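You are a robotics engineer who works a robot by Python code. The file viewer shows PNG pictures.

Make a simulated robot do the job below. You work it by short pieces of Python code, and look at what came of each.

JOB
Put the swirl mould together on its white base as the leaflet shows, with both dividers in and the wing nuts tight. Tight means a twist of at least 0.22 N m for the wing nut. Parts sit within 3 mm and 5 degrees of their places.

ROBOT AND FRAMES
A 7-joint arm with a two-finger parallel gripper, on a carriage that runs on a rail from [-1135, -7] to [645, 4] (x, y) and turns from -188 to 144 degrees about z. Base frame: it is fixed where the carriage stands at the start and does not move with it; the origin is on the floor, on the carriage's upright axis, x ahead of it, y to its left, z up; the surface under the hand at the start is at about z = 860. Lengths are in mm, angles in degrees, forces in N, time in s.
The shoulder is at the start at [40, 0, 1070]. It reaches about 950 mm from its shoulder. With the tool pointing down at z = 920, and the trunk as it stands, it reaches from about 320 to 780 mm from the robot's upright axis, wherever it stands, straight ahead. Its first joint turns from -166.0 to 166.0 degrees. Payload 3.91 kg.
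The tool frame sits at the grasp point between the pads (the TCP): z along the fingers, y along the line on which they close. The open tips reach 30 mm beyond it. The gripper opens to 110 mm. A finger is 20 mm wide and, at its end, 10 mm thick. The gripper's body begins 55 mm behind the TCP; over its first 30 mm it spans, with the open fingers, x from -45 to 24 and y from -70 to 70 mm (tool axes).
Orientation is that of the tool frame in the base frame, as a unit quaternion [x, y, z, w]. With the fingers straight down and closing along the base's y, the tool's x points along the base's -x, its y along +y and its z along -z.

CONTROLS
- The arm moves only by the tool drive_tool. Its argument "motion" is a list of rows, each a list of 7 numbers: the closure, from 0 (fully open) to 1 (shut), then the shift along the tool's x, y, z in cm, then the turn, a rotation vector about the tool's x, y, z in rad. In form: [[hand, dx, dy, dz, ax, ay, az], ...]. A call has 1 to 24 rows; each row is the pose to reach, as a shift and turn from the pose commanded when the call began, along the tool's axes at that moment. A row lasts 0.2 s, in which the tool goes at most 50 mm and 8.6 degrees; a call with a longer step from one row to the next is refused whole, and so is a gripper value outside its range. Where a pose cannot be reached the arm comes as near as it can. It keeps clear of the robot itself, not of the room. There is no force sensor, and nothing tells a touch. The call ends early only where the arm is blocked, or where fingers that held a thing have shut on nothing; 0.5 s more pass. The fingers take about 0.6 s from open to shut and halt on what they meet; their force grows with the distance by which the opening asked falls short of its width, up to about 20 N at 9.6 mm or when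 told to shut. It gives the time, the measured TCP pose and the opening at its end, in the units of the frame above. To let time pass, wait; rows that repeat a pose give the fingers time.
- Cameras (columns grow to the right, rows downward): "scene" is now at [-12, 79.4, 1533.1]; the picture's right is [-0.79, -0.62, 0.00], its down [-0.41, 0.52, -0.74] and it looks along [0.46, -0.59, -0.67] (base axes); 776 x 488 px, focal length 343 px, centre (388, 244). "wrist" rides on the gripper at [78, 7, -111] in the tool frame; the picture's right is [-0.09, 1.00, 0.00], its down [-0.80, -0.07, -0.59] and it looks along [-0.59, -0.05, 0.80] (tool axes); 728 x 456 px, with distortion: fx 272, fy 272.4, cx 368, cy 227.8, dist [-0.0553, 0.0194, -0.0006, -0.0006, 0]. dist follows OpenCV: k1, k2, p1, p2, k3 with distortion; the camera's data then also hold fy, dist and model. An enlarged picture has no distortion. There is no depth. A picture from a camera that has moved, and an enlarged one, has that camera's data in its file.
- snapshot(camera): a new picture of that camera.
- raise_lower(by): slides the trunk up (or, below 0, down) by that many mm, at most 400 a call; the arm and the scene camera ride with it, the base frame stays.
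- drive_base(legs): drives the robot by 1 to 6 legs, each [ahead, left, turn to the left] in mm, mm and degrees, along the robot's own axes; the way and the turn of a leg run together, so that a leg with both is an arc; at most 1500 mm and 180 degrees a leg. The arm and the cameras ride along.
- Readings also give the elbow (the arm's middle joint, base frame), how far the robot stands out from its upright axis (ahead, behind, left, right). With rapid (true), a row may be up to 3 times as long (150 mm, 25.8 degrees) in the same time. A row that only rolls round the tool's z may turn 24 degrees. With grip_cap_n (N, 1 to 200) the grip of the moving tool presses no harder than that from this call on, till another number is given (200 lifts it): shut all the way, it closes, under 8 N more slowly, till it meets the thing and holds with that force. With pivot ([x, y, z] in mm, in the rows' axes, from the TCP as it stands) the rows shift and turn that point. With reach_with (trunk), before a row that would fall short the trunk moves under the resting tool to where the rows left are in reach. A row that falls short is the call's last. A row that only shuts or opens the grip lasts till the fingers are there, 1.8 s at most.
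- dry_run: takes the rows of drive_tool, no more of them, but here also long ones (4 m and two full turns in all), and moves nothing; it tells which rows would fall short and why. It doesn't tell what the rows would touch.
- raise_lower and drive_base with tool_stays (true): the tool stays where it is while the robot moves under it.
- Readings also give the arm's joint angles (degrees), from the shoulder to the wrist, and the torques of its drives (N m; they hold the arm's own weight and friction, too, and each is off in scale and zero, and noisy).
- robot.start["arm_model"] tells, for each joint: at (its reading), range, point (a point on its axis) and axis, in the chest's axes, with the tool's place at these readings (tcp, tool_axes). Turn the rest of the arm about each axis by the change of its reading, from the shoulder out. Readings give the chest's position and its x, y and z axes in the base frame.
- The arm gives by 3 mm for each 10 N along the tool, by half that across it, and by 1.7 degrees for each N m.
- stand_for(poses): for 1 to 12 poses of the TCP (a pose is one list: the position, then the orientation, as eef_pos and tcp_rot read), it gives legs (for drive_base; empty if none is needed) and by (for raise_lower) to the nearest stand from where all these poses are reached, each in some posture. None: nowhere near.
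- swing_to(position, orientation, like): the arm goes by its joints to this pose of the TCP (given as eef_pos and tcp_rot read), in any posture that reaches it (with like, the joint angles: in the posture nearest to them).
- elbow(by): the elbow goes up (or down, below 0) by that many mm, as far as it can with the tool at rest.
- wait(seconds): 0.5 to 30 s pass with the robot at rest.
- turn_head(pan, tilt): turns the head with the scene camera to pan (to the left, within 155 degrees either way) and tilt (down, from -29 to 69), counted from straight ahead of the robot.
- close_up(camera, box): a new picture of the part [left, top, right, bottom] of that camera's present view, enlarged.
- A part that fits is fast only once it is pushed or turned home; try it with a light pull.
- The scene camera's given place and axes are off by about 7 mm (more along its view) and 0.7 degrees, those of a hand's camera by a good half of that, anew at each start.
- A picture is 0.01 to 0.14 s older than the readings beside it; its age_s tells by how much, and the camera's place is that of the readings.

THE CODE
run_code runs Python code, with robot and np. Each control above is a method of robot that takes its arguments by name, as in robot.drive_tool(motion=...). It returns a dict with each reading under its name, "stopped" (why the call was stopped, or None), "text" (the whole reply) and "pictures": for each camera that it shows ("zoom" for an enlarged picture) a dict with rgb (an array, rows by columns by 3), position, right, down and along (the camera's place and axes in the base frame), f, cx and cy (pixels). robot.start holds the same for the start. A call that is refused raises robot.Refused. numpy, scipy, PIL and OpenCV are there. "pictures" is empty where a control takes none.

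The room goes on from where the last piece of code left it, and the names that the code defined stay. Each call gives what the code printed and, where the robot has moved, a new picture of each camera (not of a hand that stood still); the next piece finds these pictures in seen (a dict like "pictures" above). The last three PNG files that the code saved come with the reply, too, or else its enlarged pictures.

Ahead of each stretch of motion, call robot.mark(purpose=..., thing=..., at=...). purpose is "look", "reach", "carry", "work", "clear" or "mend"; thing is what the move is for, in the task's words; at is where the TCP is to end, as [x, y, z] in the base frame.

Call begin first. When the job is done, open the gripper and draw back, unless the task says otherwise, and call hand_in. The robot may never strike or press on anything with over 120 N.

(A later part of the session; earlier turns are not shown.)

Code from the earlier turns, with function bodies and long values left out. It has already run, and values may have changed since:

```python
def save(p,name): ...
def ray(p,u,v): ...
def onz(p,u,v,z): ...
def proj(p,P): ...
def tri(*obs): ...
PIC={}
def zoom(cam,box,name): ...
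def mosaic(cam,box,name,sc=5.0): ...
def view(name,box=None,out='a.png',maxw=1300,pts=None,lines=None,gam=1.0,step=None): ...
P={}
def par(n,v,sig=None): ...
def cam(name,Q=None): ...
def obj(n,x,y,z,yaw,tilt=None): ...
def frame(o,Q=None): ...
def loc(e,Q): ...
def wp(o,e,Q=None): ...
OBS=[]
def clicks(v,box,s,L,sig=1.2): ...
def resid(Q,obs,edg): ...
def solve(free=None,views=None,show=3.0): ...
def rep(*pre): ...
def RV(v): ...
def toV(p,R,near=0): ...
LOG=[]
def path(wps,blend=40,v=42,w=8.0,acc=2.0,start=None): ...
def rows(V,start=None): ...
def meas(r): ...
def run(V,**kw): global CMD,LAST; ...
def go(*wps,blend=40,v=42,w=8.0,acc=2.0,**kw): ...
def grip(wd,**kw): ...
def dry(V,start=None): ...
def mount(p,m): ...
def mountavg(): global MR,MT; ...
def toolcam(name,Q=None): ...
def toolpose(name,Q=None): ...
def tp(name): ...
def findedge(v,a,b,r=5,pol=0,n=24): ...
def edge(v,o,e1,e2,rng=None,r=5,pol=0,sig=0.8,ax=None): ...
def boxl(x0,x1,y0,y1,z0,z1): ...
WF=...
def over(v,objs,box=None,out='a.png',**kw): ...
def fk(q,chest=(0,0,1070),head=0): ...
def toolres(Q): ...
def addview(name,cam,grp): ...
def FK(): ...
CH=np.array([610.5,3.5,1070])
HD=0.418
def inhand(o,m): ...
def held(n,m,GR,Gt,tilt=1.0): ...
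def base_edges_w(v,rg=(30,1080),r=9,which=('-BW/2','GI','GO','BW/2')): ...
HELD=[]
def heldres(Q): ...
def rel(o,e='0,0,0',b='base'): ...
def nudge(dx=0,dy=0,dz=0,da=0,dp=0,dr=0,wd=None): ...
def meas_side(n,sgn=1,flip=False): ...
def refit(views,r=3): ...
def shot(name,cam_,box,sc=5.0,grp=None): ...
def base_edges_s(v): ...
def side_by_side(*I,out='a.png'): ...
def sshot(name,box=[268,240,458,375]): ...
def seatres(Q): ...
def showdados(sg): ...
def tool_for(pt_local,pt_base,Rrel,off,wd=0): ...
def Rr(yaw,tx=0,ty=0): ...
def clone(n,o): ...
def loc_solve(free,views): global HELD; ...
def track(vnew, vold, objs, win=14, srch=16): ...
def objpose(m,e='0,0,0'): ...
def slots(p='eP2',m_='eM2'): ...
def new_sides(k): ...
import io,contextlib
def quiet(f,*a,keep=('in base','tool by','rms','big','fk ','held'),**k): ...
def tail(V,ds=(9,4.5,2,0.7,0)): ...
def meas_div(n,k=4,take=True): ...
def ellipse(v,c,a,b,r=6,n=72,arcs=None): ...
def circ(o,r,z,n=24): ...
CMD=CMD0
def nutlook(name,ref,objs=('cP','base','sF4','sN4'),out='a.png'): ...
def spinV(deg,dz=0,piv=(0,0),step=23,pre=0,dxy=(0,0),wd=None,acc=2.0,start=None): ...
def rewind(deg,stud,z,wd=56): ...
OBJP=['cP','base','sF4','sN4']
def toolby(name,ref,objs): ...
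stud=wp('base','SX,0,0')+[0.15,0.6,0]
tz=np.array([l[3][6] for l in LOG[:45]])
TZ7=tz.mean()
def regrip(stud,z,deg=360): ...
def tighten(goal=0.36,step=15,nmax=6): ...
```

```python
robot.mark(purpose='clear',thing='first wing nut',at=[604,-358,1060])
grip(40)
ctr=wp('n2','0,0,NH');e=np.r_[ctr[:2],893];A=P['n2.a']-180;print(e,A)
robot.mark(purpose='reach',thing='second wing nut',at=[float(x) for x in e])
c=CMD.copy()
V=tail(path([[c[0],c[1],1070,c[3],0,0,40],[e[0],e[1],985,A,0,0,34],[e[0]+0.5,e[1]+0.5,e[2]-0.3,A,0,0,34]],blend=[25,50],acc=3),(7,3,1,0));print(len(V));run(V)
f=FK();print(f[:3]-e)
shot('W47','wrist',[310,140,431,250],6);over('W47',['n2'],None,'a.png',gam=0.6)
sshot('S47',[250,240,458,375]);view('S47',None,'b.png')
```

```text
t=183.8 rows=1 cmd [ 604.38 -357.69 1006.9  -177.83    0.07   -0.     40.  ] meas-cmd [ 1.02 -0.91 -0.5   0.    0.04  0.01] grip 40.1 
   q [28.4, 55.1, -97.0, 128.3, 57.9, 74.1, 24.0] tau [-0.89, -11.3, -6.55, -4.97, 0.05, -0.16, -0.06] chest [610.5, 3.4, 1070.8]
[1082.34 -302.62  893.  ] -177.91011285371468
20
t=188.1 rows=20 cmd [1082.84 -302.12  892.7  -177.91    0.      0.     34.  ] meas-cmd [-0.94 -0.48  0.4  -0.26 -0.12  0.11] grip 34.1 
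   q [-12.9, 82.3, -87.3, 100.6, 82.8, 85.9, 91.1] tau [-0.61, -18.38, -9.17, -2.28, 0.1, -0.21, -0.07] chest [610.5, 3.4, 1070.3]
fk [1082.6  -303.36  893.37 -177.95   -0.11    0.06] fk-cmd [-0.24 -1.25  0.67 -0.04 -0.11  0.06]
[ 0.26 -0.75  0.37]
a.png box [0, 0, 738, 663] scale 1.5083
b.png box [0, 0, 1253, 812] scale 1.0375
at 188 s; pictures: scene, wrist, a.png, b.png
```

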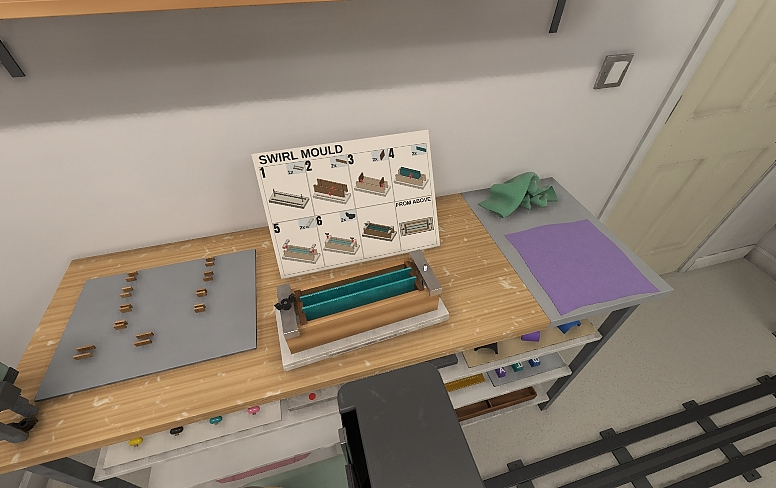

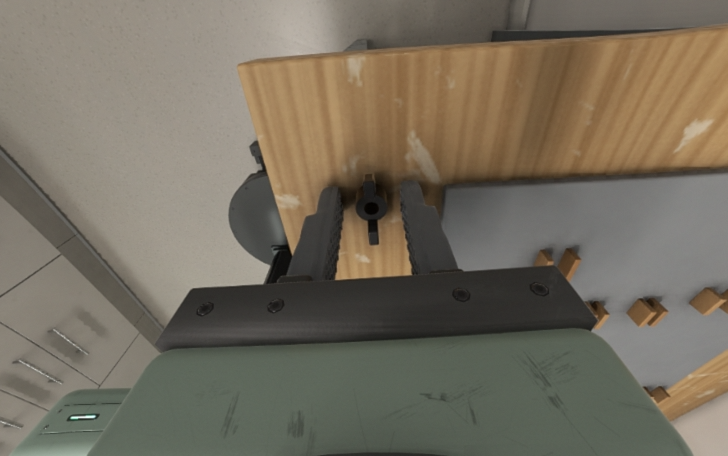

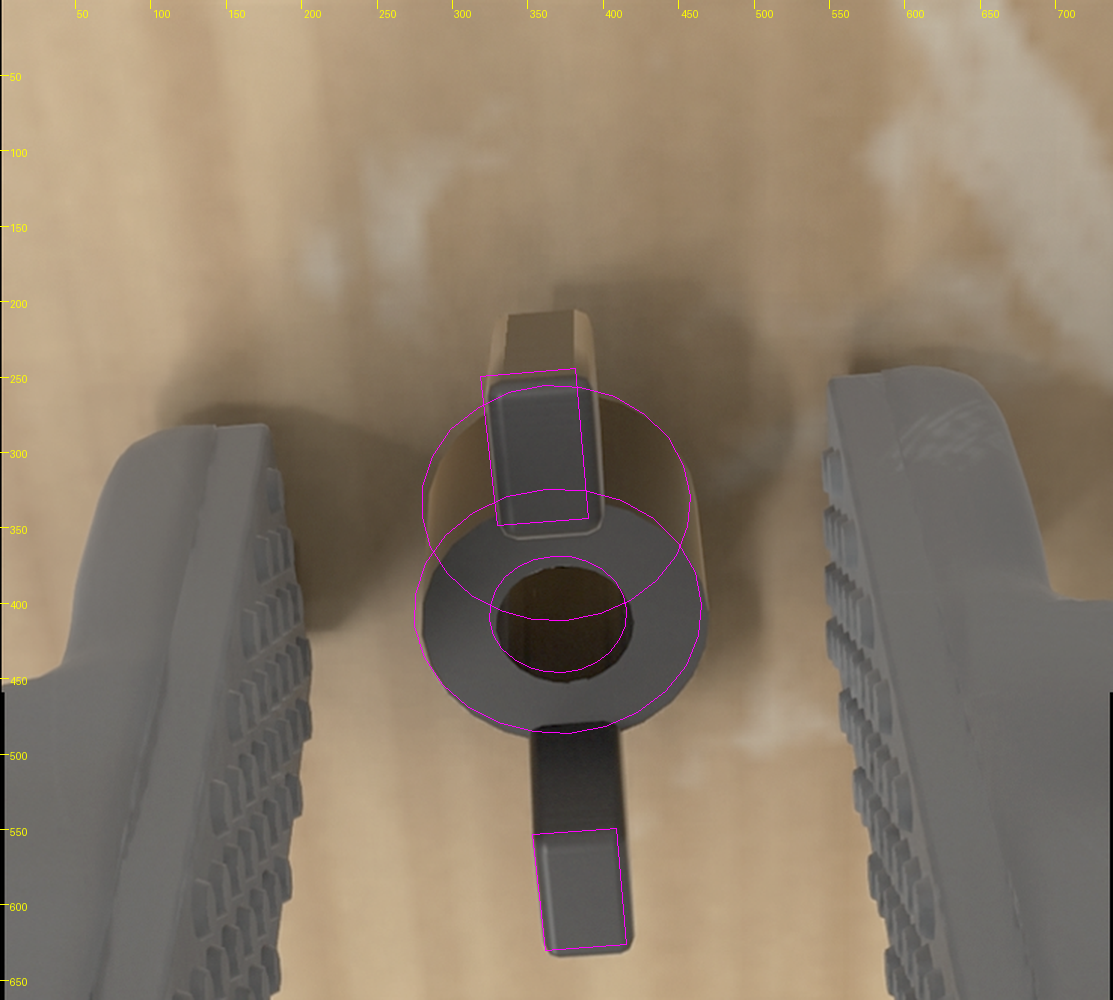

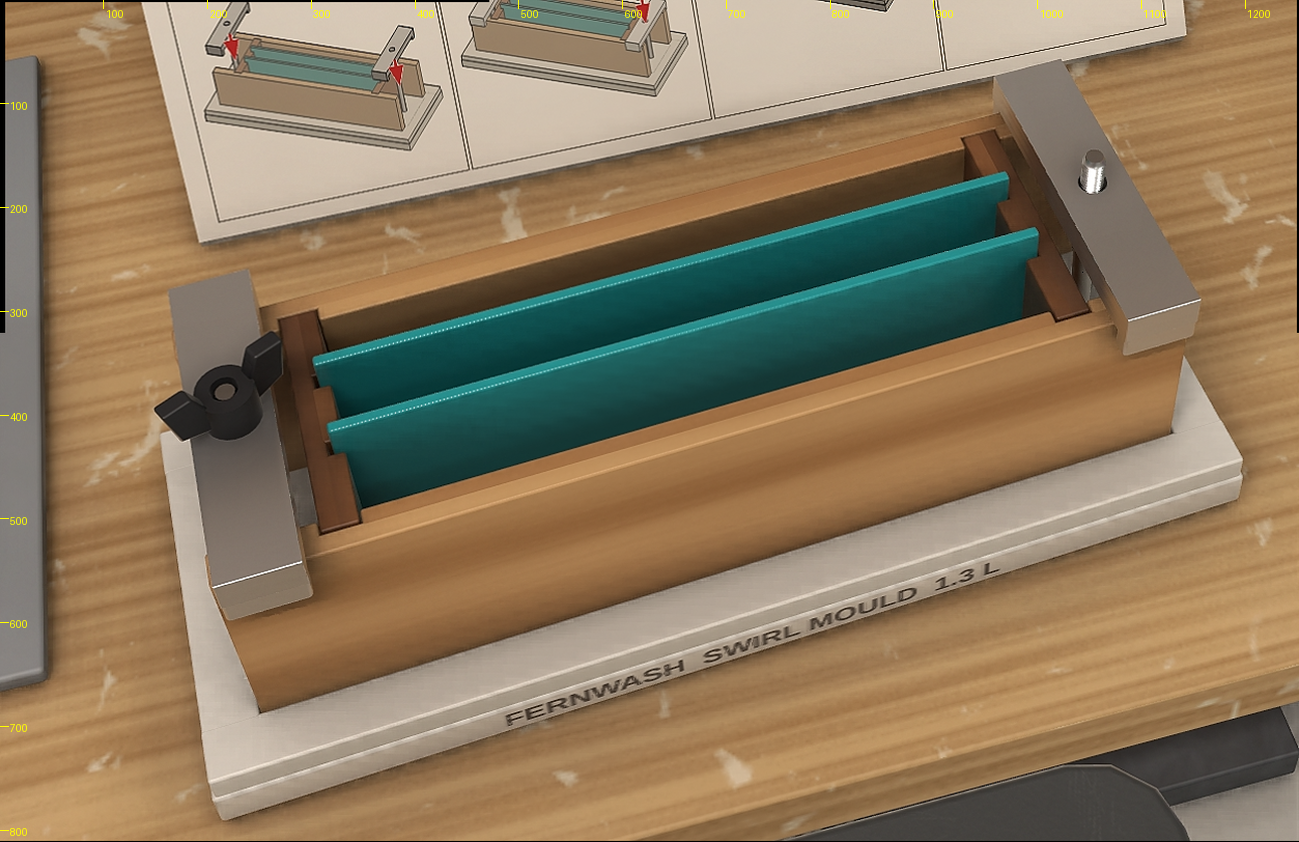

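```python
for i,l in enumerate(LOG[-32:]):
    print(len(LOG)-32+i, l[0].round(1), (l[1]-l[0][:6]).round(1), l[2])
print(list(PIC.keys())[-14:])
print(wp('base','-SX,0,0'), wp('base','SX,0,0'))
from PIL import Image
w=robot.snapshot(camera='wrist')['pictures']['wrist'];Image.fromarray(w['rgb']).save('/tmp/w.png')
s=robot.snapshot(camera='scene')['pictures']['scene'];Image.fromarray(s['rgb']).save('/tmp/s.png')
```

```text
49 [ 317.8 -379.5  992.3  -85.6    0.    -0.1    0. ] [-0.1  1.5  0.7 -0.3  0.1  0. ] [94.2, 35.8, -50.5, 102.2, 32.2, 57.6, -71.0]
50 [ 317.3 -379.5  991.9  -85.6    0.    -0.1   30.5] [-0.5  0.9  0.3  0.2  0.2  0.1] [94.5, 35.9, -50.3, 102.2, 32.1, 57.5, -71.6]
51 [ 663.2 -503.1  896.7  -91.1    0.     0.    26. ] [ 0.8  0.2  1.6  0.1  0.2 -0.1] [56.5, 43.8, -43.5, 105.5, 40.1, 47.6, -29.2]
52 [ 663.2 -503.1  896.7  -91.1    0.     0.     0. ] [ 0.2  1.5  1.9  0.1  0.2 -0.1] [56.6, 43.8, -43.5, 105.5, 40.0, 47.6, -29.2]
53 [ 631.  -376.8  997.9  -86.1    0.   -90.1    0. ] [ 0.5 -0.8 -0.5 -0.1  0.   0.2] [6.2, 84.7, -75.1, 123.4, -10.0, 48.9, 20.3]
54 [ 631.4 -375.4  982.9  -86.1    0.   -90.1    0. ] [0.3 0.1 1.1 0.1 0.  0.1] [6.2, 85.7, -73.5, 123.1, -9.0, 49.0, 21.5]
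55 [ 630.9 -375.7  966.1  -86.1    0.   -90.1    0. ] [ 0.1  1.1  2.3  0.  -0.   0. ] [6.6, 87.1, -71.7, 122.5, -7.9, 49.0, 22.8]
56 [ 630.9 -375.7  967.1  -86.1    0.   -90.1   24. ] [ 0.9 -0.1 -0.1  0.1 -0.   0. ] [6.6, 87.2, -71.6, 122.5, -7.8, 49.0, 22.9]
57 [ 802.3 -279.8  893.   -65.6    0.     0.    34. ] [-0.9  1.3  0.4  0.1  0.1 -0.1] [24.3, 23.6, -41.8, 140.3, 36.4, 26.4, -31.1]
58 [ 802.3 -279.8  893.   -65.6    0.     0.     0. ] [-0.9  1.3  0.4  0.1  0.1 -0.1] [24.3, 23.5, -41.8, 140.3, 36.4, 26.4, -31.1]
59 [ 603.7 -359.8 1022.2   50.2    0.    -0.     0. ] [-1.8 -0.3 -0.8 -0.   0.  -0.1] [38.7, 12.5, -64.6, 126.9, 15.2, 48.6, -162.6]
60 [ 603.7 -359.  1016.2   50.2   -0.    -0.     0. ] [-2.2  0.4  2.7 -0.   0.1 -0.1] [41.9, 11.9, -61.1, 127.0, 14.1, 48.1, -161.7]
61 [ 604.8 -358.6 1017.7   50.2   -0.    -0.     0. ] [-0.9  0.9  0.3 -0.   0.1 -0.1] [41.6, 11.8, -61.0, 127.3, 14.0, 47.8, -161.3]
62 [ 605.  -358.9 1014.8 -273.8   -0.    -0.1    0. ] [-0.8 -1.9  0.5  0.1 -0.2 -0.1] [33.3, 74.9, -107.4, 127.3, 67.4, 94.4, 110.4]
63 [ 604.4 -358.4 1012.3 -309.8   -0.    -0.     0. ] [-0.7  0.1 -0.3 -0.   0.   0. ] [34.2, 78.0, -108.5, 127.7, 69.1, 96.8, 145.2]
64 [ 604.5 -358.4 1008.3 -309.8   -0.    -0.     0. ] [-0.8  0.1  3.7 -0.   0.   0. ] [34.1, 78.0, -108.4, 127.7, 69.1, 96.7, 145.2]
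65 [ 604.5 -358.4 1011.  -309.8   -0.    -0.    56. ] [-0.5  0.   0.6 -0.   0.   0. ] [34.1, 77.9, -108.4, 127.8, 69.1, 96.7, 145.3]
66 [ 604.6 -358.2 1009.5   50.2   -0.    -0.    56. ] [-0.   0.7 -0.5  0.1 -0.   0.3] [48.3, 11.3, -53.5, 128.0, 12.4, 46.1, -159.7]
67 [ 604.6 -358.2 1009.5   50.2   -0.    -0.     0. ] [-0.3  0.5 -0.3  0.1 -0.   0.3] [48.3, 11.3, -53.5, 127.9, 12.5, 46.1, -159.8]
68 [ 604.3 -358.2 1007.  -309.8   -0.    -0.     0. ] [ 0.6 -0.7  1.7 -0.   0.3  0. ] [33.6, 77.4, -107.8, 128.1, 69.2, 95.7, 145.4]
69 [ 604.4 -358.1 1008.3   50.2   -0.    -0.     0. ] [-0.5 -1.2  0.8  0.1  0.   0.4] [47.6, 12.1, -54.6, 128.0, 13.6, 45.9, -161.0]
70 [ 604.4 -358.1 1006.8 -309.8   -0.    -0.     0. ] [ 0.3 -0.6  0.1 -0.1  0.1 -0.3] [33.8, 77.3, -107.6, 128.2, 69.4, 95.5, 145.4]
71 [ 604.4 -358.1 1008.3   50.2   -0.    -0.     0. ] [-0.3  0.   1.6  0.1  0.2 -0. ] [46.9, 11.6, -55.1, 128.1, 13.3, 45.8, -160.6]
72 [ 604.4 -358.1 1006.8 -309.8   -0.    -0.     0. ] [ 0.4  0.2  1.6 -0.1  0.  -0.2] [34.0, 77.8, -107.8, 128.2, 69.6, 96.2, 145.1]
73 [ 604.4 -357.9 1008.    50.2   -0.    -0.     0. ] [ 0.9  0.6  0.1 -0.   0.2 -0. ] [48.1, 11.2, -53.6, 128.2, 12.6, 45.7, -159.8]
74 [ 604.4 -357.9 1006.4 -309.8   -0.    -0.     0. ] [ 0.2 -0.2  1.2 -0.1 -0.2 -0. ] [33.8, 77.4, -107.7, 128.1, 69.2, 95.8, 145.3]
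75 [ 604.4 -357.9 1006.4 -327.8   -0.1   -0.     0. ] [ 0.1 -0.1  1.3  0.2 -0.  -0.1] [34.6, 79.9, -108.8, 128.2, 70.3, 98.3, 162.2]
76 [ 604.4 -357.7 1007.  -147.8    0.1    0.     0. ] [ 0.2 -0.5  0.8 -0.   0.1 -0.2] [27.6, 48.4, -94.0, 128.0, 53.1, 68.5, -1.5]
77 [ 604.4 -357.7 1006.9 -162.8    0.1    0.     0. ] [ 0.1 -0.4  0.9  0.8 -0.3  0.1] [27.9, 51.9, -95.6, 128.3, 55.8, 71.1, 10.2]
78 [ 604.4 -357.7 1006.9 -177.8    0.1   -0.     0. ] [ 0.2 -0.3  0.9  0.7 -0.3 -0.2] [28.3, 55.1, -97.1, 128.2, 57.6, 74.0, 23.6]
79 [ 604.4 -357.7 1006.9 -177.8    0.1   -0.    40. ] [ 1.  -0.9 -0.5  0.   0.   0. ] [28.4, 55.1, -97.0, 128.3, 57.9, 74.1, 24.0]
80 [1082.8 -302.1  892.7 -177.9    0.     0.    34. ] [-0.9 -0.5  0.4 -0.3 -0.1  0.1] [-12.9, 82.3, -87.3, 100.6, 82.8, 85.9, 91.1]
['S37', 'W38', 'W39', 'W40', 'S40', 'W41', 'W42', 'W43', 'W44', 'W45', 'S45', 'W46', 'W47', 'S47']
[ 316.65 -379.48  885.85] [ 604.23 -358.49  885.85]
at 188 s; pictures: w.png, s.png
```

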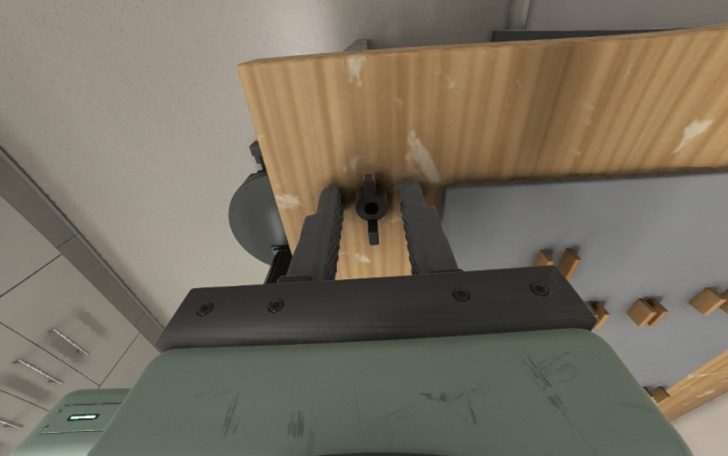

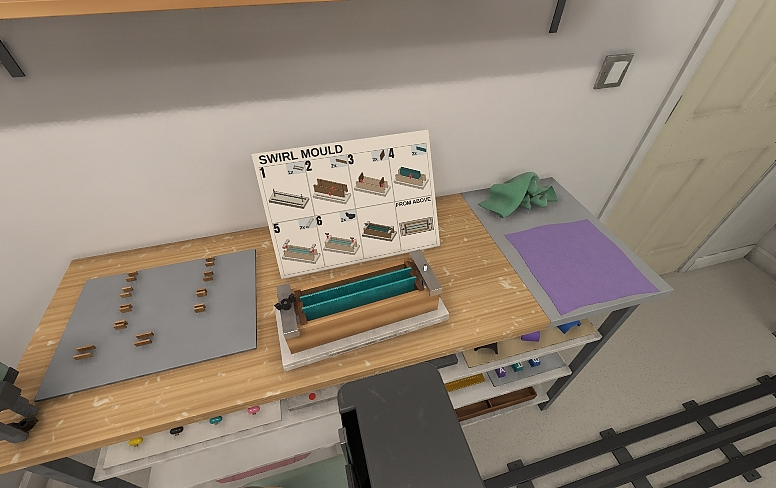

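```python
robot.mark(purpose='reach',thing='second wing nut',at=[float(x) for x in CMD[:3]])
r=grip(0)
p=shot('W48','wrist',[220,60,520,290],5)
st=wp('base','-SX,0,0')
a=CMD.copy();a[2]=1000
b=np.array([950,-315,1085,-150,0,0,0.])
c=np.array([st[0]+0.5,st[1]-0.3,1080,5,0,0,0.])
d=c.copy();d[2]=1023
V=tail(path([a,b,c,d],blend=[70,70,35]))
print(len(V));print(V.round(0))
dry(V)
```

```text
t=188.7 rows=1 cmd [1082.84 -302.12  892.7  -177.91    0.      0.      0.  ] meas-cmd [-0.94 -0.58  0.3  -0.26 -0.12  0.11] grip 17.0 
   q [-12.9, 82.3, -87.3, 100.6, 82.8, 85.9, 91.1] tau [-0.77, -18.34, -9.1, -2.16, 0.03, -0.16, -0.08] chest [610.4, 3.4, 1070.3]
32
[[1083. -302.  903. -178.    0.    0.    0.]
 [1083. -302.  933. -178.    0.    0.    0.]
 [1076. -303.  973. -177.    0.    0.    0.]
 [1057. -305. 1009. -172.    0.    0.    0.]
 [1027. -308. 1036. -166.    0.    0.    0.]
 [ 992. -311. 1058. -159.    0.    0.    0.]
 [ 956. -314. 1074. -151.    0.    0.    0.]
 [ 922. -318. 1083. -143.    0.    0.    0.]
 [ 890. -321. 1085. -135.    0.    0.    0.]
 [ 858. -324. 1084. -128.    0.    0.    0.]
 [ 826. -328. 1084. -120.    0.    0.    0.]
 [ 794. -331. 1084. -112.    0.    0.    0.]
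 [ 762. -334. 1084. -104.    0.    0.    0.]
 [ 731. -337. 1083.  -96.    0.    0.    0.]
 [ 699. -341. 1083.  -88.    0.    0.    0.]
 [ 667. -344. 1083.  -81.    0.    0.    0.]
 [ 635. -347. 1083.  -73.    0.    0.    0.]
 [ 603. -351. 1082.  -65.    0.    0.    0.]
 [ 571. -354. 1082.  -57.    0.    0.    0.]
 [ 539. -357. 1082.  -49.    0.    0.    0.]
 [ 507. -360. 1082.  -42.    0.    0.    0.]
 [ 475. -364. 1081.  -34.    0.    0.    0.]
 [ 444. -367. 1081.  -26.    0.    0.    0.]
 [ 412. -370. 1081.  -18.    0.    0.    0.]
 [ 380. -373. 1080.  -10.    0.    0.    0.]
 [ 348. -377. 1080.   -3.    0.    0.    0.]
 [ 320. -380. 1063.    4.    0.    0.    0.]
 [ 318. -380. 1032.    5.    0.    0.    0.]
 [ 317. -380. 1027.    5.    0.    0.    0.]
 [ 317. -380. 1025.    5.    0.    0.    0.]
 [ 317. -380. 1024.    5.    0.    0.    0.]
 [ 317. -380. 1023.    5.    0.    0.    0.]]
every row is in reach
at 189 s; pictures: scene, wrist, 779_zoom.png, 780_zoom.png, 781_zoom.png
```

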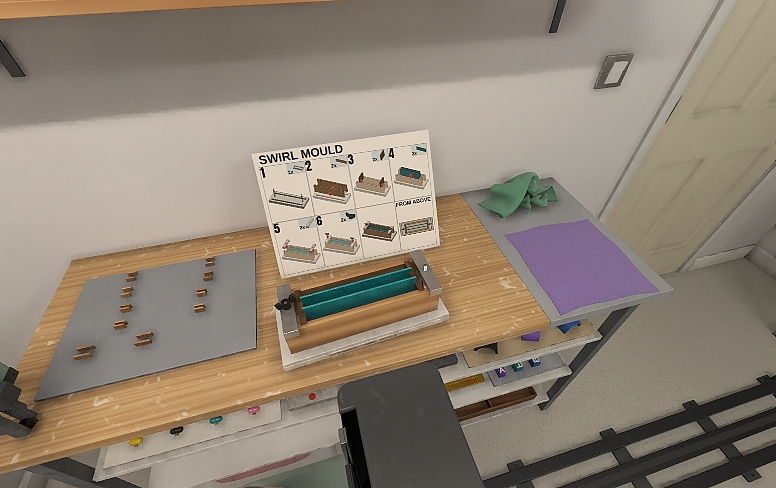

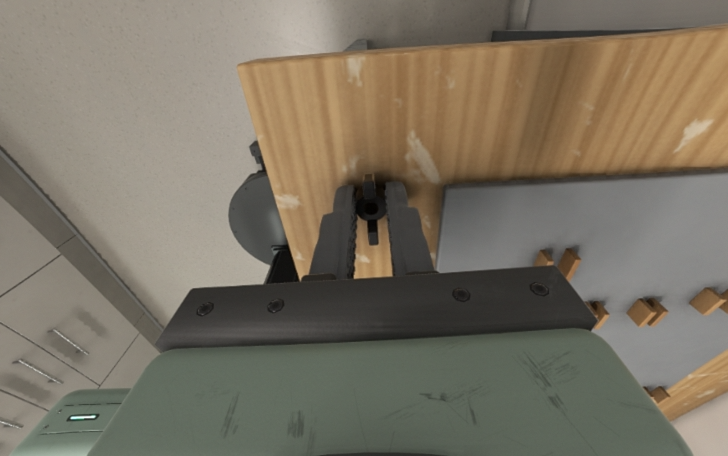

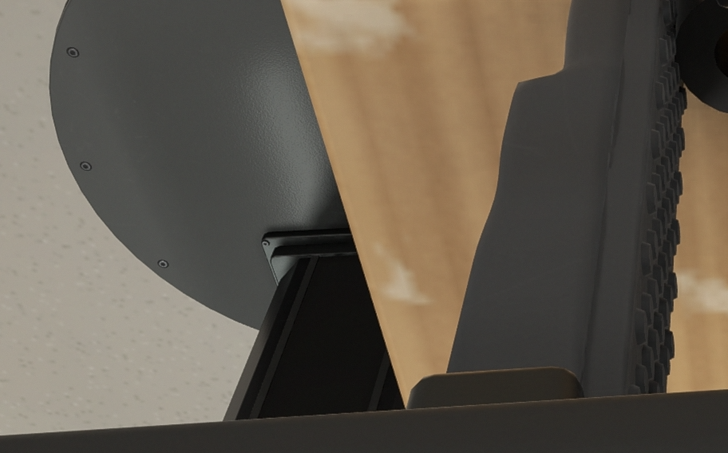

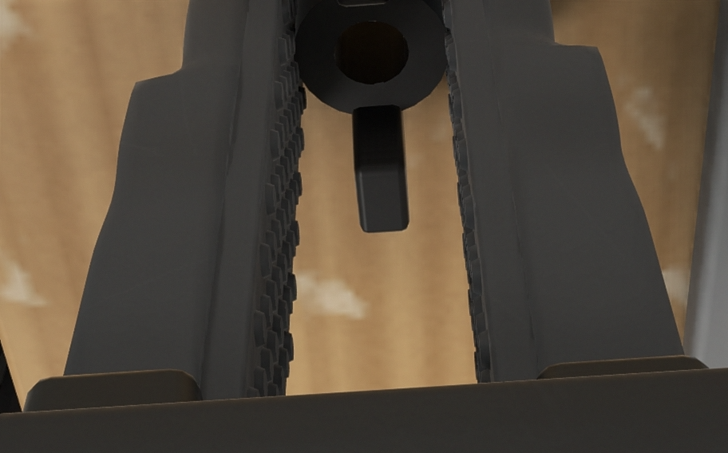

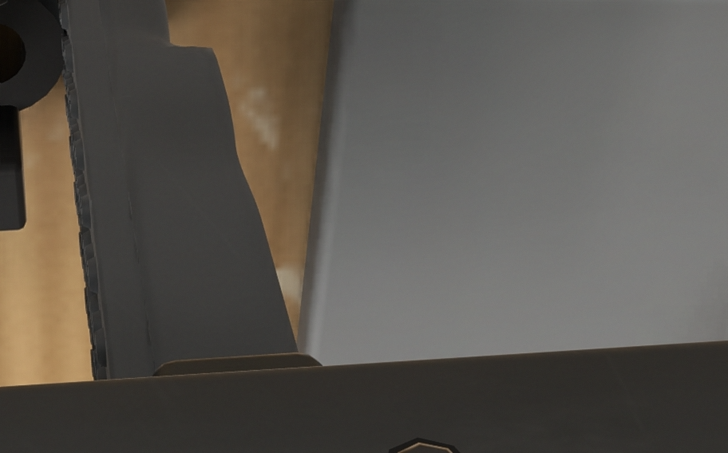

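```python
for k in ['W38','W39','W40','W41','W42','W43','W44','W45','W46','W47','W48']:
    print(k,PIC[k]['cmd'].round(1),PIC[k]['rgb'].shape)
def crop(k,box,g=0.55):
    a=PIC[k]['rgb'][box[1]:box[3],box[0]:box[2]].astype(float)/255
    return (a**g*255).astype(np.uint8)
box=[610,540,910,960]
im=np.hstack([crop(k,box) for k in ['W39','W40','W48']])
Image.fromarray(im).resize((im.shape[1]*2,im.shape[0]*2),Image.LANCZOS).save('/tmp/c.png')
print([o for o in OBS if o[0]=='W40'])
print([h for h in HELD if h[0] in('W39','W40','W41')])
```

```text
W38 [ 603.7 -359.  1016.2   50.2   -0.    -0.     0. ] (1179, 1561, 3)
W39 [ 604.8 -358.6 1017.7   50.2   -0.    -0.     0. ] (1179, 1561, 3)
W40 [ 605.  -358.9 1014.8 -273.8   -0.    -0.1    0. ] (1179, 1561, 3)
W41 [ 604.4 -358.4 1012.3 -309.8   -0.    -0.     0. ] (1179, 1561, 3)
W42 [ 604.5 -358.4 1008.3 -309.8   -0.    -0.     0. ] (1179, 1561, 3)
W43 [ 604.6 -358.2 1009.5   50.2   -0.    -0.    56. ] (1179, 1561, 3)
W44 [ 604.4 -357.9 1006.4 -327.8   -0.1   -0.     0. ] (1179, 1561, 3)
W45 [ 604.4 -357.9 1006.4 -309.8   -0.    -0.     0. ] (1179, 1561, 3)
W46 [ 604.4 -357.7 1006.9 -177.8    0.1   -0.     0. ] (1179, 1561, 3)
W47 [1082.8 -302.1  892.7 -177.9    0.     0.    34. ] (663, 738, 3)
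W48 [1082.8 -302.1  892.7 -177.9    0.     0.     0. ] (1179, 1561, 3)
[]
[]
at 189 s; pictures: c.png
```

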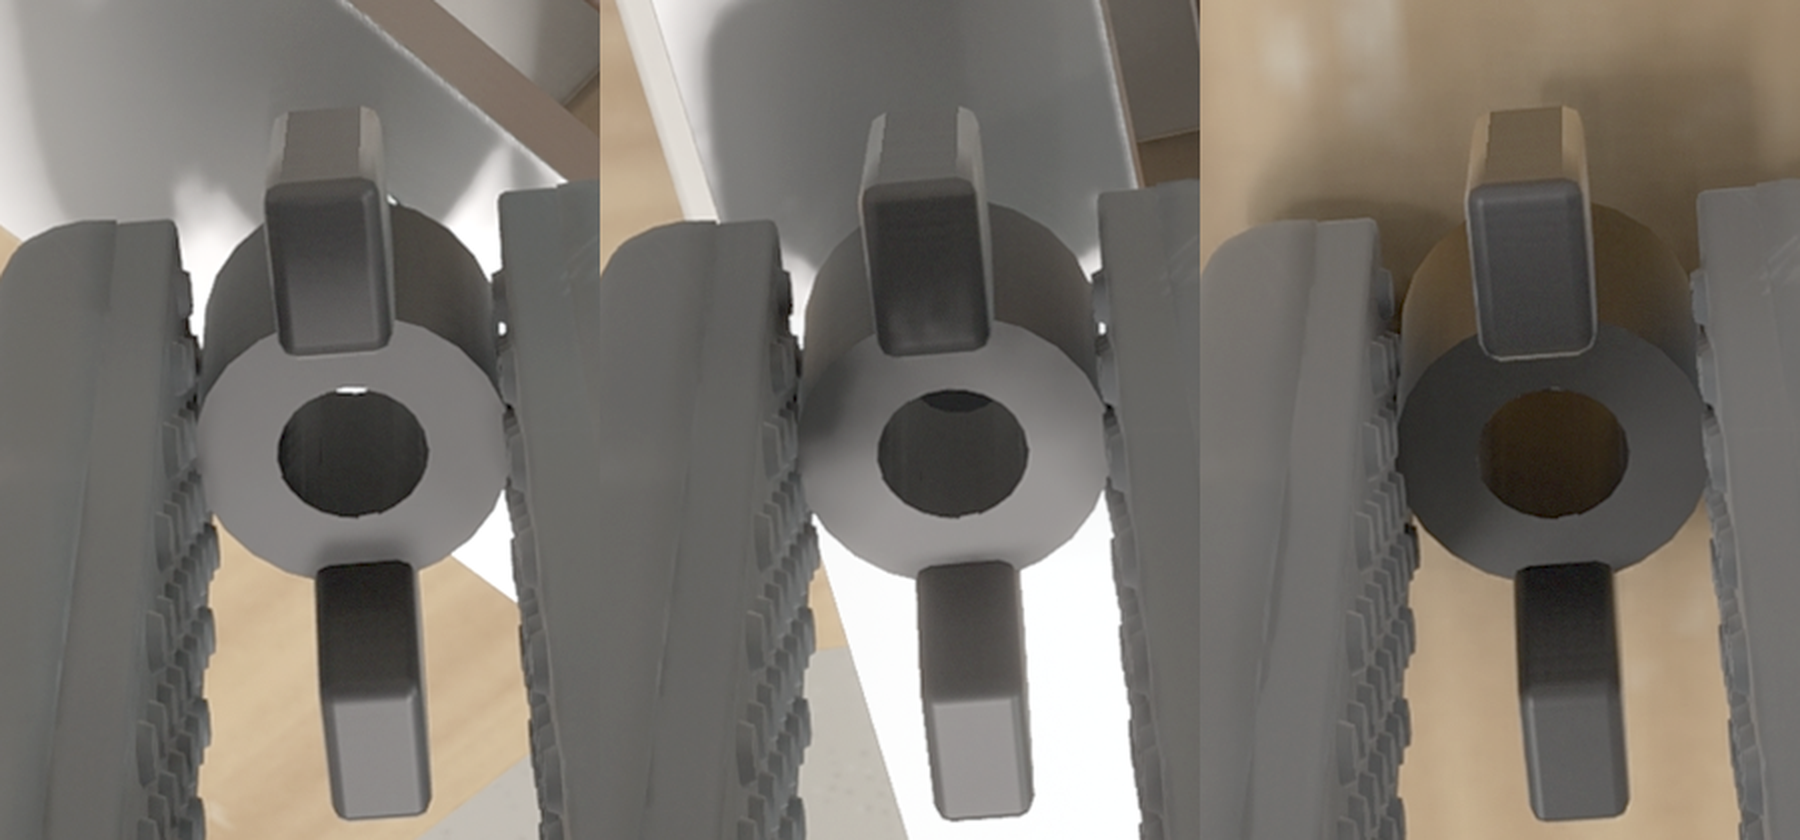

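```python
sv=CMD[3];CMD[3]=0
h=tool_for([0,0,0],[-P['SX'],0,P['SZ']+3.5],Rr(6-4.17),[-0.8,0.3,0,0,0,0]);CMD[3]=sv
print(h.round(2))
a=CMD.copy();a[2]=965
b=np.array([850,-325,1068,-126,0,0,0.])
c=h.copy();c[2]=1066
V=tail(path([a,b,c,h],blend=[50,80,30]),ds=(7,3.5,1.5,0.5,0))
print(len(V));print(V[[0,1,2,3,4,5,-9,-8,-7,-6,-5,-4,-1]].round(0))
assert abs(h[3]-6)<1 and abs(h[2]-1022.7)<1.5
robot.mark(purpose='carry',thing='second wing nut',at=[float(x) for x in h[:3]])
r=run(V)
p=shot('W49','wrist',[220,60,520,290],5)
print(FK())
view('W49',None,'a.png',gam=0.7)
over('W49',['base','cM','sF4','sN4'],None,'b.png',gam=0.7)
```

```text
[ 316.64 -379.77 1022.74    6.      0.      0.      0.  ]
31
[[1083. -302.  903. -178.    0.    0.    0.]
 [1081. -302.  932. -178.    0.    0.    0.]
 [1064. -304.  968. -174.    0.    0.    0.]
 [1030. -307.  988. -166.    0.    0.    0.]
 [ 996. -311. 1004. -158.    0.    0.    0.]
 [ 961. -314. 1019. -151.    0.    0.    0.]
 [ 418. -369. 1066.  -19.    0.    0.    0.]
 [ 387. -373. 1066.  -11.    0.    0.    0.]
 [ 355. -376. 1066.   -4.    0.    0.    0.]
 [ 324. -379. 1060.    4.    0.    0.    0.]
 [ 318. -380. 1030.    6.    0.    0.    0.]
 [ 317. -380. 1026.    6.    0.    0.    0.]
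 [ 317. -380. 1023.    6.    0.    0.    0.]]
t=192.4 rows=16 cmd [ 636.91 -346.88 1067.2   -73.26    0.      0.      0.  ] meas-cmd [-0.61 -0.92 -0.2   0.1  -0.32 -0.05] grip 17.0 
   q [11.5, 31.3, -99.7, 126.0, 34.9, 64.4, -55.9] tau [-0.12, -6.21, -3.06, -7.82, -0.04, -0.08, -0.09] chest [610.7, 3.4, 1070.5]
t=195.7 rows=15 cmd [ 316.64 -379.77 1022.74    6.      0.      0.      0.  ] meas-cmd [0.96 1.37 0.16 0.07 0.11 0.01] grip 17.0 
   q [93.5, 33.2, -51.4, 100.5, 29.2, 60.5, -160.7] tau [-0.44, -15.11, -3.14, -7.5, 0.07, -0.23, -0.08] chest [610.9, 2.9, 1069.6]
fk [ 316.71 -379.34 1022.96    5.98    0.3     0.05] fk-cmd [ 0.07  0.42  0.22 -0.03  0.3   0.05]
[ 316.71 -379.34 1022.96    5.98    0.3     0.05]
a.png box [0, 0, 1561, 1179] scale 0.8328
b.png box [0, 0, 1561, 1179] scale 0.8328
at 196 s; pictures: scene, wrist, a.png, b.png
```

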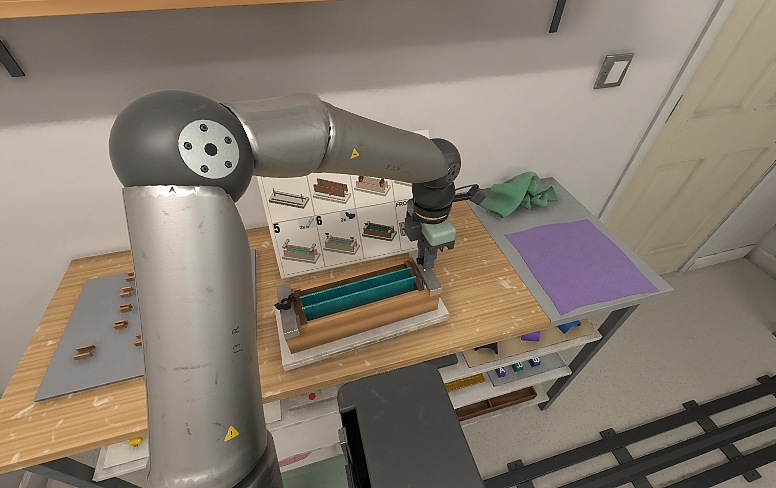

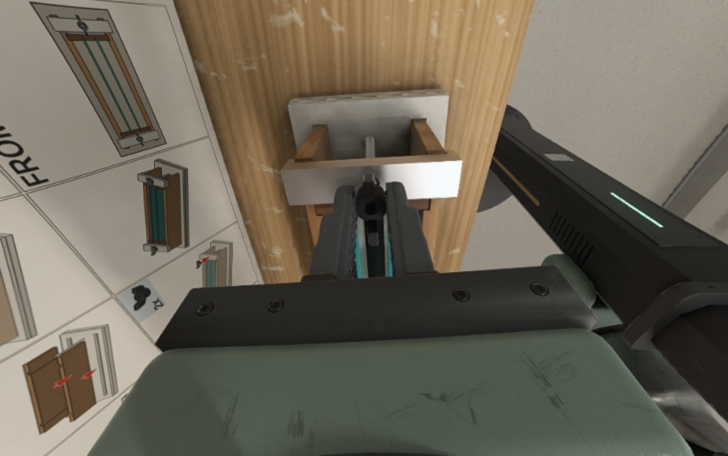

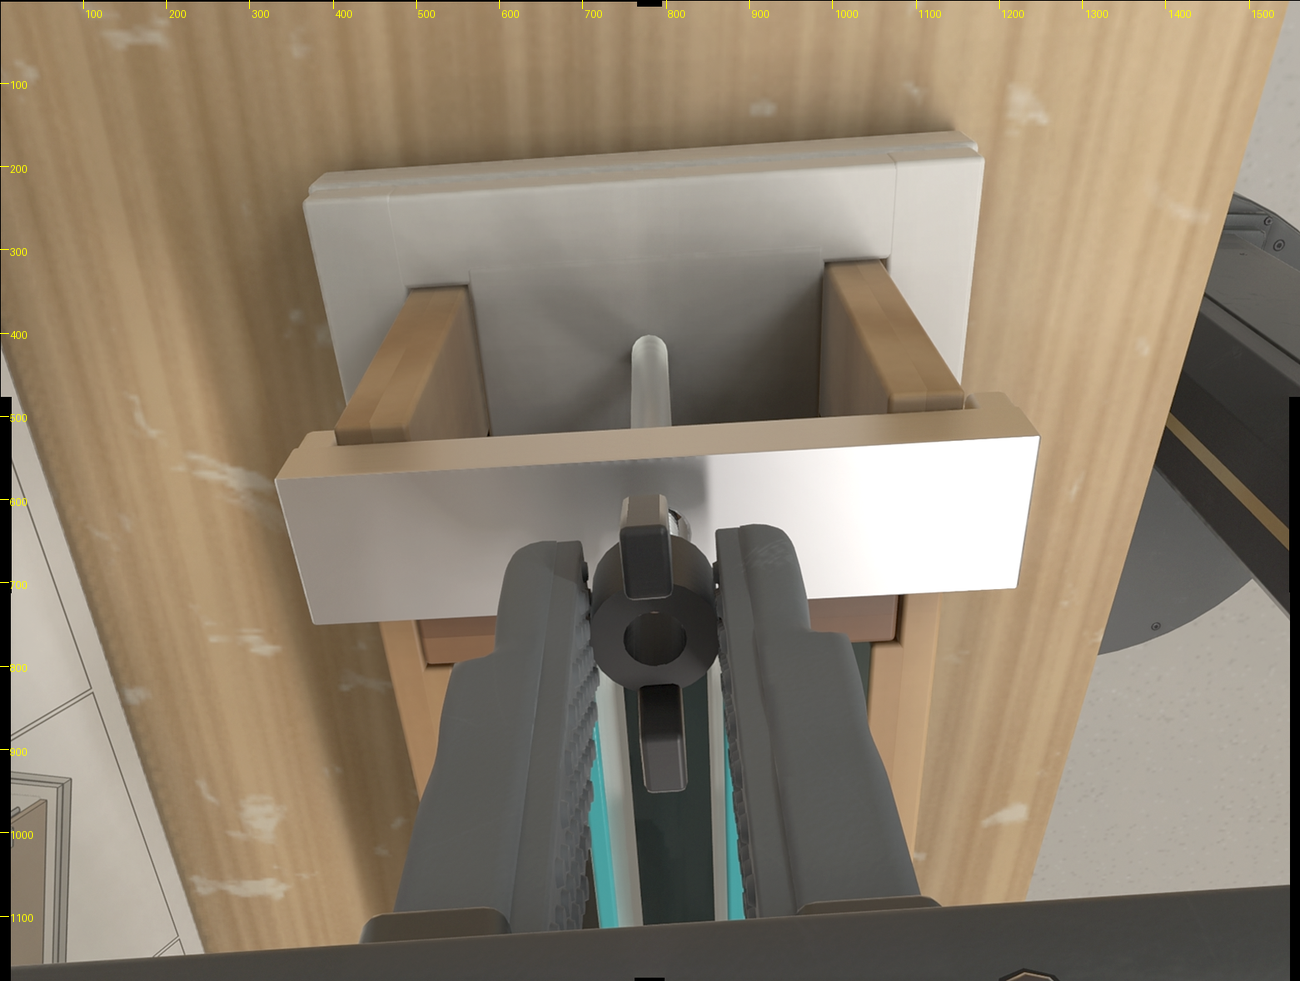

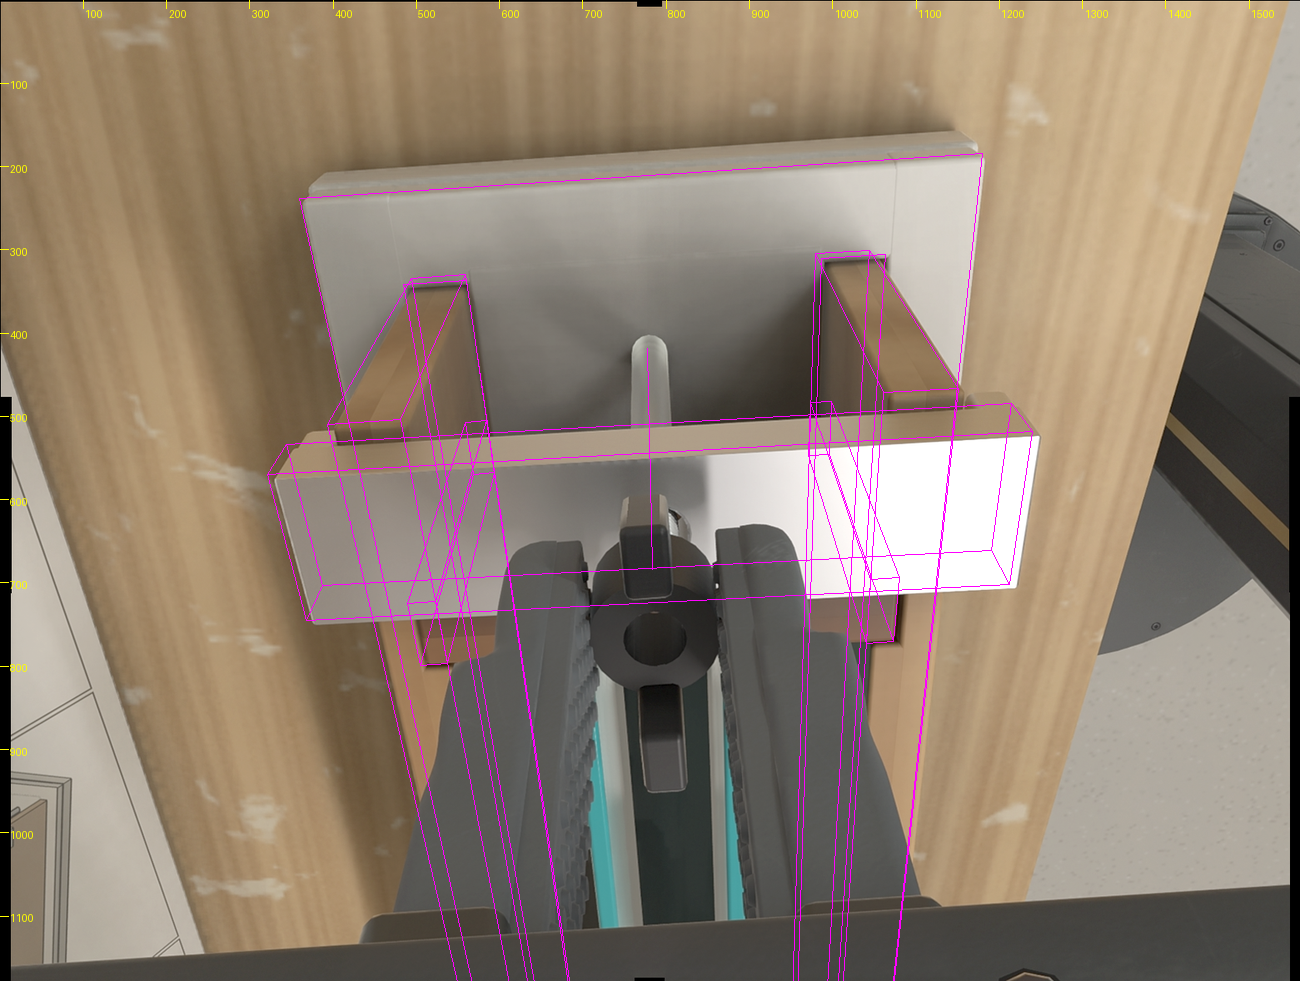

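```python
print(WF['b']);print(WF['c'])
print({k:round(v,2) for k,v in P.items() if '.' not in k})
print([o for o in OBS if o[1]=='base' and o[0].startswith('W')][-12:])
print([o for o in OBS if o[1] in('sF4','sN4') and o[0].startswith('W')][-8:])
rel('cM')
view('W49',[310,140,830,540],'a.png',gam=0.8)
view('W49',[750,130,1270,530],'b.png',gam=0.8)
view('W49',[310,500,1270,830],'c.png',gam=0.8,maxw=1920)
```

```text
[('-BL/2,-BW/2,0', 'BL/2,-BW/2,0'), ('-BL/2,-BW/2,0', 'BL/2,-BW/2,0'), ('-BL/2,BW/2,0', 'BL/2,BW/2,0'), ('-BL/2,BW/2,0', 'BL/2,BW/2,0'), ('-BL/2,-BW/2,0', '-BL/2,BW/2,0'), ('-BL/2,-BW/2,0', '-BL/2,BW/2,0'), ('-BL/2,-BW/2,0', '-BL/2,-BW/2,0'), ('-BL/2,BW/2,0', '-BL/2,BW/2,0'), ('BL/2,-BW/2,0', 'BL/2,BW/2,0'), ('BL/2,-BW/2,0', 'BL/2,BW/2,0'), ('BL/2,-BW/2,0', 'BL/2,-BW/2,0'), ('BL/2,BW/2,0', 'BL/2,BW/2,0'), ('-GL/2,GI,0', 'GL/2,GI,0'), ('-GL/2,GI,0', 'GL/2,GI,0'), ('-GL/2,GO,0', 'GL/2,GO,0'), ('-GL/2,GO,0', 'GL/2,GO,0'), ('-GL/2,GI,0', '-GL/2,GO,0'), ('-GL/2,GI,0', '-GL/2,GO,0'), ('-GL/2,GI,0', '-GL/2,GI,0'), ('-GL/2,GO,0', '-GL/2,GO,0'), ('GL/2,GI,0', 'GL/2,GO,0'), ('GL/2,GI,0', 'GL/2,GO,0'), ('GL/2,GI,0', 'GL/2,GI,0'), ('GL/2,GO,0', 'GL/2,GO,0'), ('-GL/2,-GI,0', 'GL/2,-GI,0'), ('-GL/2,-GI,0', 'GL/2,-GI,0'), ('-GL/2,-GO,0', 'GL/2,-GO,0'), ('-GL/2,-GO,0', 'GL/2,-GO,0'), ('-GL/2,-GI,0', '-GL/2,-GO,0'), ('-GL/2,-GI,0', '-GL/2,-GO,0'), ('-GL/2,-GI,0', '-GL/2,-GI,0'), ('-GL/2,-GO,0', '-GL/2,-GO,0'), ('GL/2,-GI,0', 'GL/2,-GO,0'), ('GL/2,-GI,0', 'GL/2,-GO,0'), ('GL/2,-GI,0', 'GL/2,-GI,0'), ('GL/2,-GO,0', 'GL/2,-GO,0'), ('SX,0,0', 'SX,0,SZ'), ('-SX,0,0', '-SX,0,SZ')]
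[('-CL/2,-CW/2,-CT', 'CL/2,-CW/2,-CT'), ('-CL/2,-CW/2,0', 'CL/2,-CW/2,0'), ('-CL/2,CW/2,-CT', 'CL/2,CW/2,-CT'), ('-CL/2,CW/2,0', 'CL/2,CW/2,0'), ('-CL/2,-CW/2,-CT', '-CL/2,CW/2,-CT'), ('-CL/2,-CW/2,0', '-CL/2,CW/2,0'), ('-CL/2,-CW/2,-CT', '-CL/2,-CW/2,0'), ('-CL/2,CW/2,-CT', '-CL/2,CW/2,0'), ('CL/2,-CW/2,-CT', 'CL/2,CW/2,-CT'), ('CL/2,-CW/2,0', 'CL/2,CW/2,0'), ('CL/2,-CW/2,-CT', 'CL/2,-CW/2,0'), ('CL/2,CW/2,-CT', 'CL/2,CW/2,0')]
{'TZ': 861.93, 'MZ': 867.66, 'BZ': 885.85, 'SL': 319.95, 'ST': 11.72, 'SH': 84.08, 'DO': 126.72, 'DI': 113.6, 'DD': 4.97, 'VL': 236.42, 'VT': 3.55, 'VH': 84.35, 'EL': 84.43, 'ET': 11.36, 'EH': 74.44, 'E1': 10.73, 'E2': 15.73, 'ED': 4.61, 'BL': 357.78, 'BW': 137.66, 'GL': 321.77, 'GI': 37.43, 'GO': 50.71, 'GD': 9.1, 'SX': 144.17, 'SZ': 99.79, 'CL': 115.26, 'CW': 25.93, 'CT': 11.72, 'NH': 11.36, 'ML': 398.26, 'MW': 297.72, 'FX': 9.52, 'FZ': 29.96, 'FY': 0.7, 'KX': 26.13, 'KZ': -66.12, 'K1': 23.91, 'K2': 43.64, 'WH': 19.06, 'W1': 11.17, 'W2': 20.67, 'WT': 5.27}
[('W16', 'base', '-BL/2,-BW/2,0', 669.5526955269553, 765.2551525515255, 1.2), ('W17', 'base', '-BL/2,-BW/2,0', np.float64(666.3188078068088), np.float64(794.2544624808494), 1.2), ('W18', 'base', '-BL/2,BW/2,0', 301.9281838124928, 185.31347419466576, 1.5), ('W18', 'base', '-BL/2,-BW/2,0', 483.20055420852094, 827.271677635377, 1.5), ('W33', 'base', 'SX,0,SZ', 797.1506105834465, 702.1709633649932, 1.5), ('W33', 'base', '-BL/2,BW/2,0', 1021.0312075983718, 86.16010854816825, 1.5), ('W37', 'base', 'BL/2,-BW/2,0', 354.8270893371758, 321.20557156580213, 1.5), ('W38', 'base', 'BL/2,-BW/2,0', np.float64(343.4808146902793), np.float64(331.76029380031764), 1.5), ('W39', 'base', 'BL/2,-BW/2,0', np.float64(346.37294287804303), np.float64(322.38756368448674), 1.5), ('W42', 'base', 'BL/2,-BW/2,0', np.float64(339.4552395347985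), np.float64(336.06802450429393), 1.5), ('W43', 'base', 'BL/2,-BW/2,0', np.float64(331.3369763025578), np.float64(330.0900163716457), 1.5), ('W45', 'base', 'BL/2,-BW/2,0', np.float64(332.24465316419804), np.float64(339.2183256038197), 1.5)]
[('W45', 'sF4', 'DI,ST/2-DD,SH', np.float64(668.7844524346699), np.float64(222.67976736993228), 1.5), ('W45', 'sF4', 'DO,ST/2-DD,SH', np.float64(596.9661645611858), np.float64(320.1894441884465), 1.5), ('W45', 'sN4', '-DI,ST/2-DD,SH', np.float64(1182.0575766835314), np.float64(684.6874307084358), 1.5), ('W45', 'sN4', '-DO,ST/2-DD,SH', np.float64(1108.3876802839238), np.float64(753.2043231274957), 1.5), ('W44', 'sF4', 'DI,ST/2-DD,SH', np.float64(539.1907709940575), np.float64(285.16113884445326), 1.5), ('W44', 'sF4', 'DO,ST/2-DD,SH', np.float64(499.40738170660984), np.float64(392.89310755358485), 1.5), ('W44', 'sN4', '-DI,ST/2-DD,SH', np.float64(1197.4992232295933), np.float64(574.7956938208081), 1.5), ('W44', 'sN4', '-DO,ST/2-DD,SH', np.float64(1139.740208674038), np.float64(661.0593239470579), 1.5)]
cM in base [-143.93   -0.2    87.  ] ypr [89.88 -0.    0.  ]
a.png box [310, 140, 830, 540] scale 2.5
b.png box [750, 130, 1270, 530] scale 2.5
c.png box [310, 500, 1270, 830] scale 2.0
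at 196 s; pictures: a.png, b.png, c.png
```

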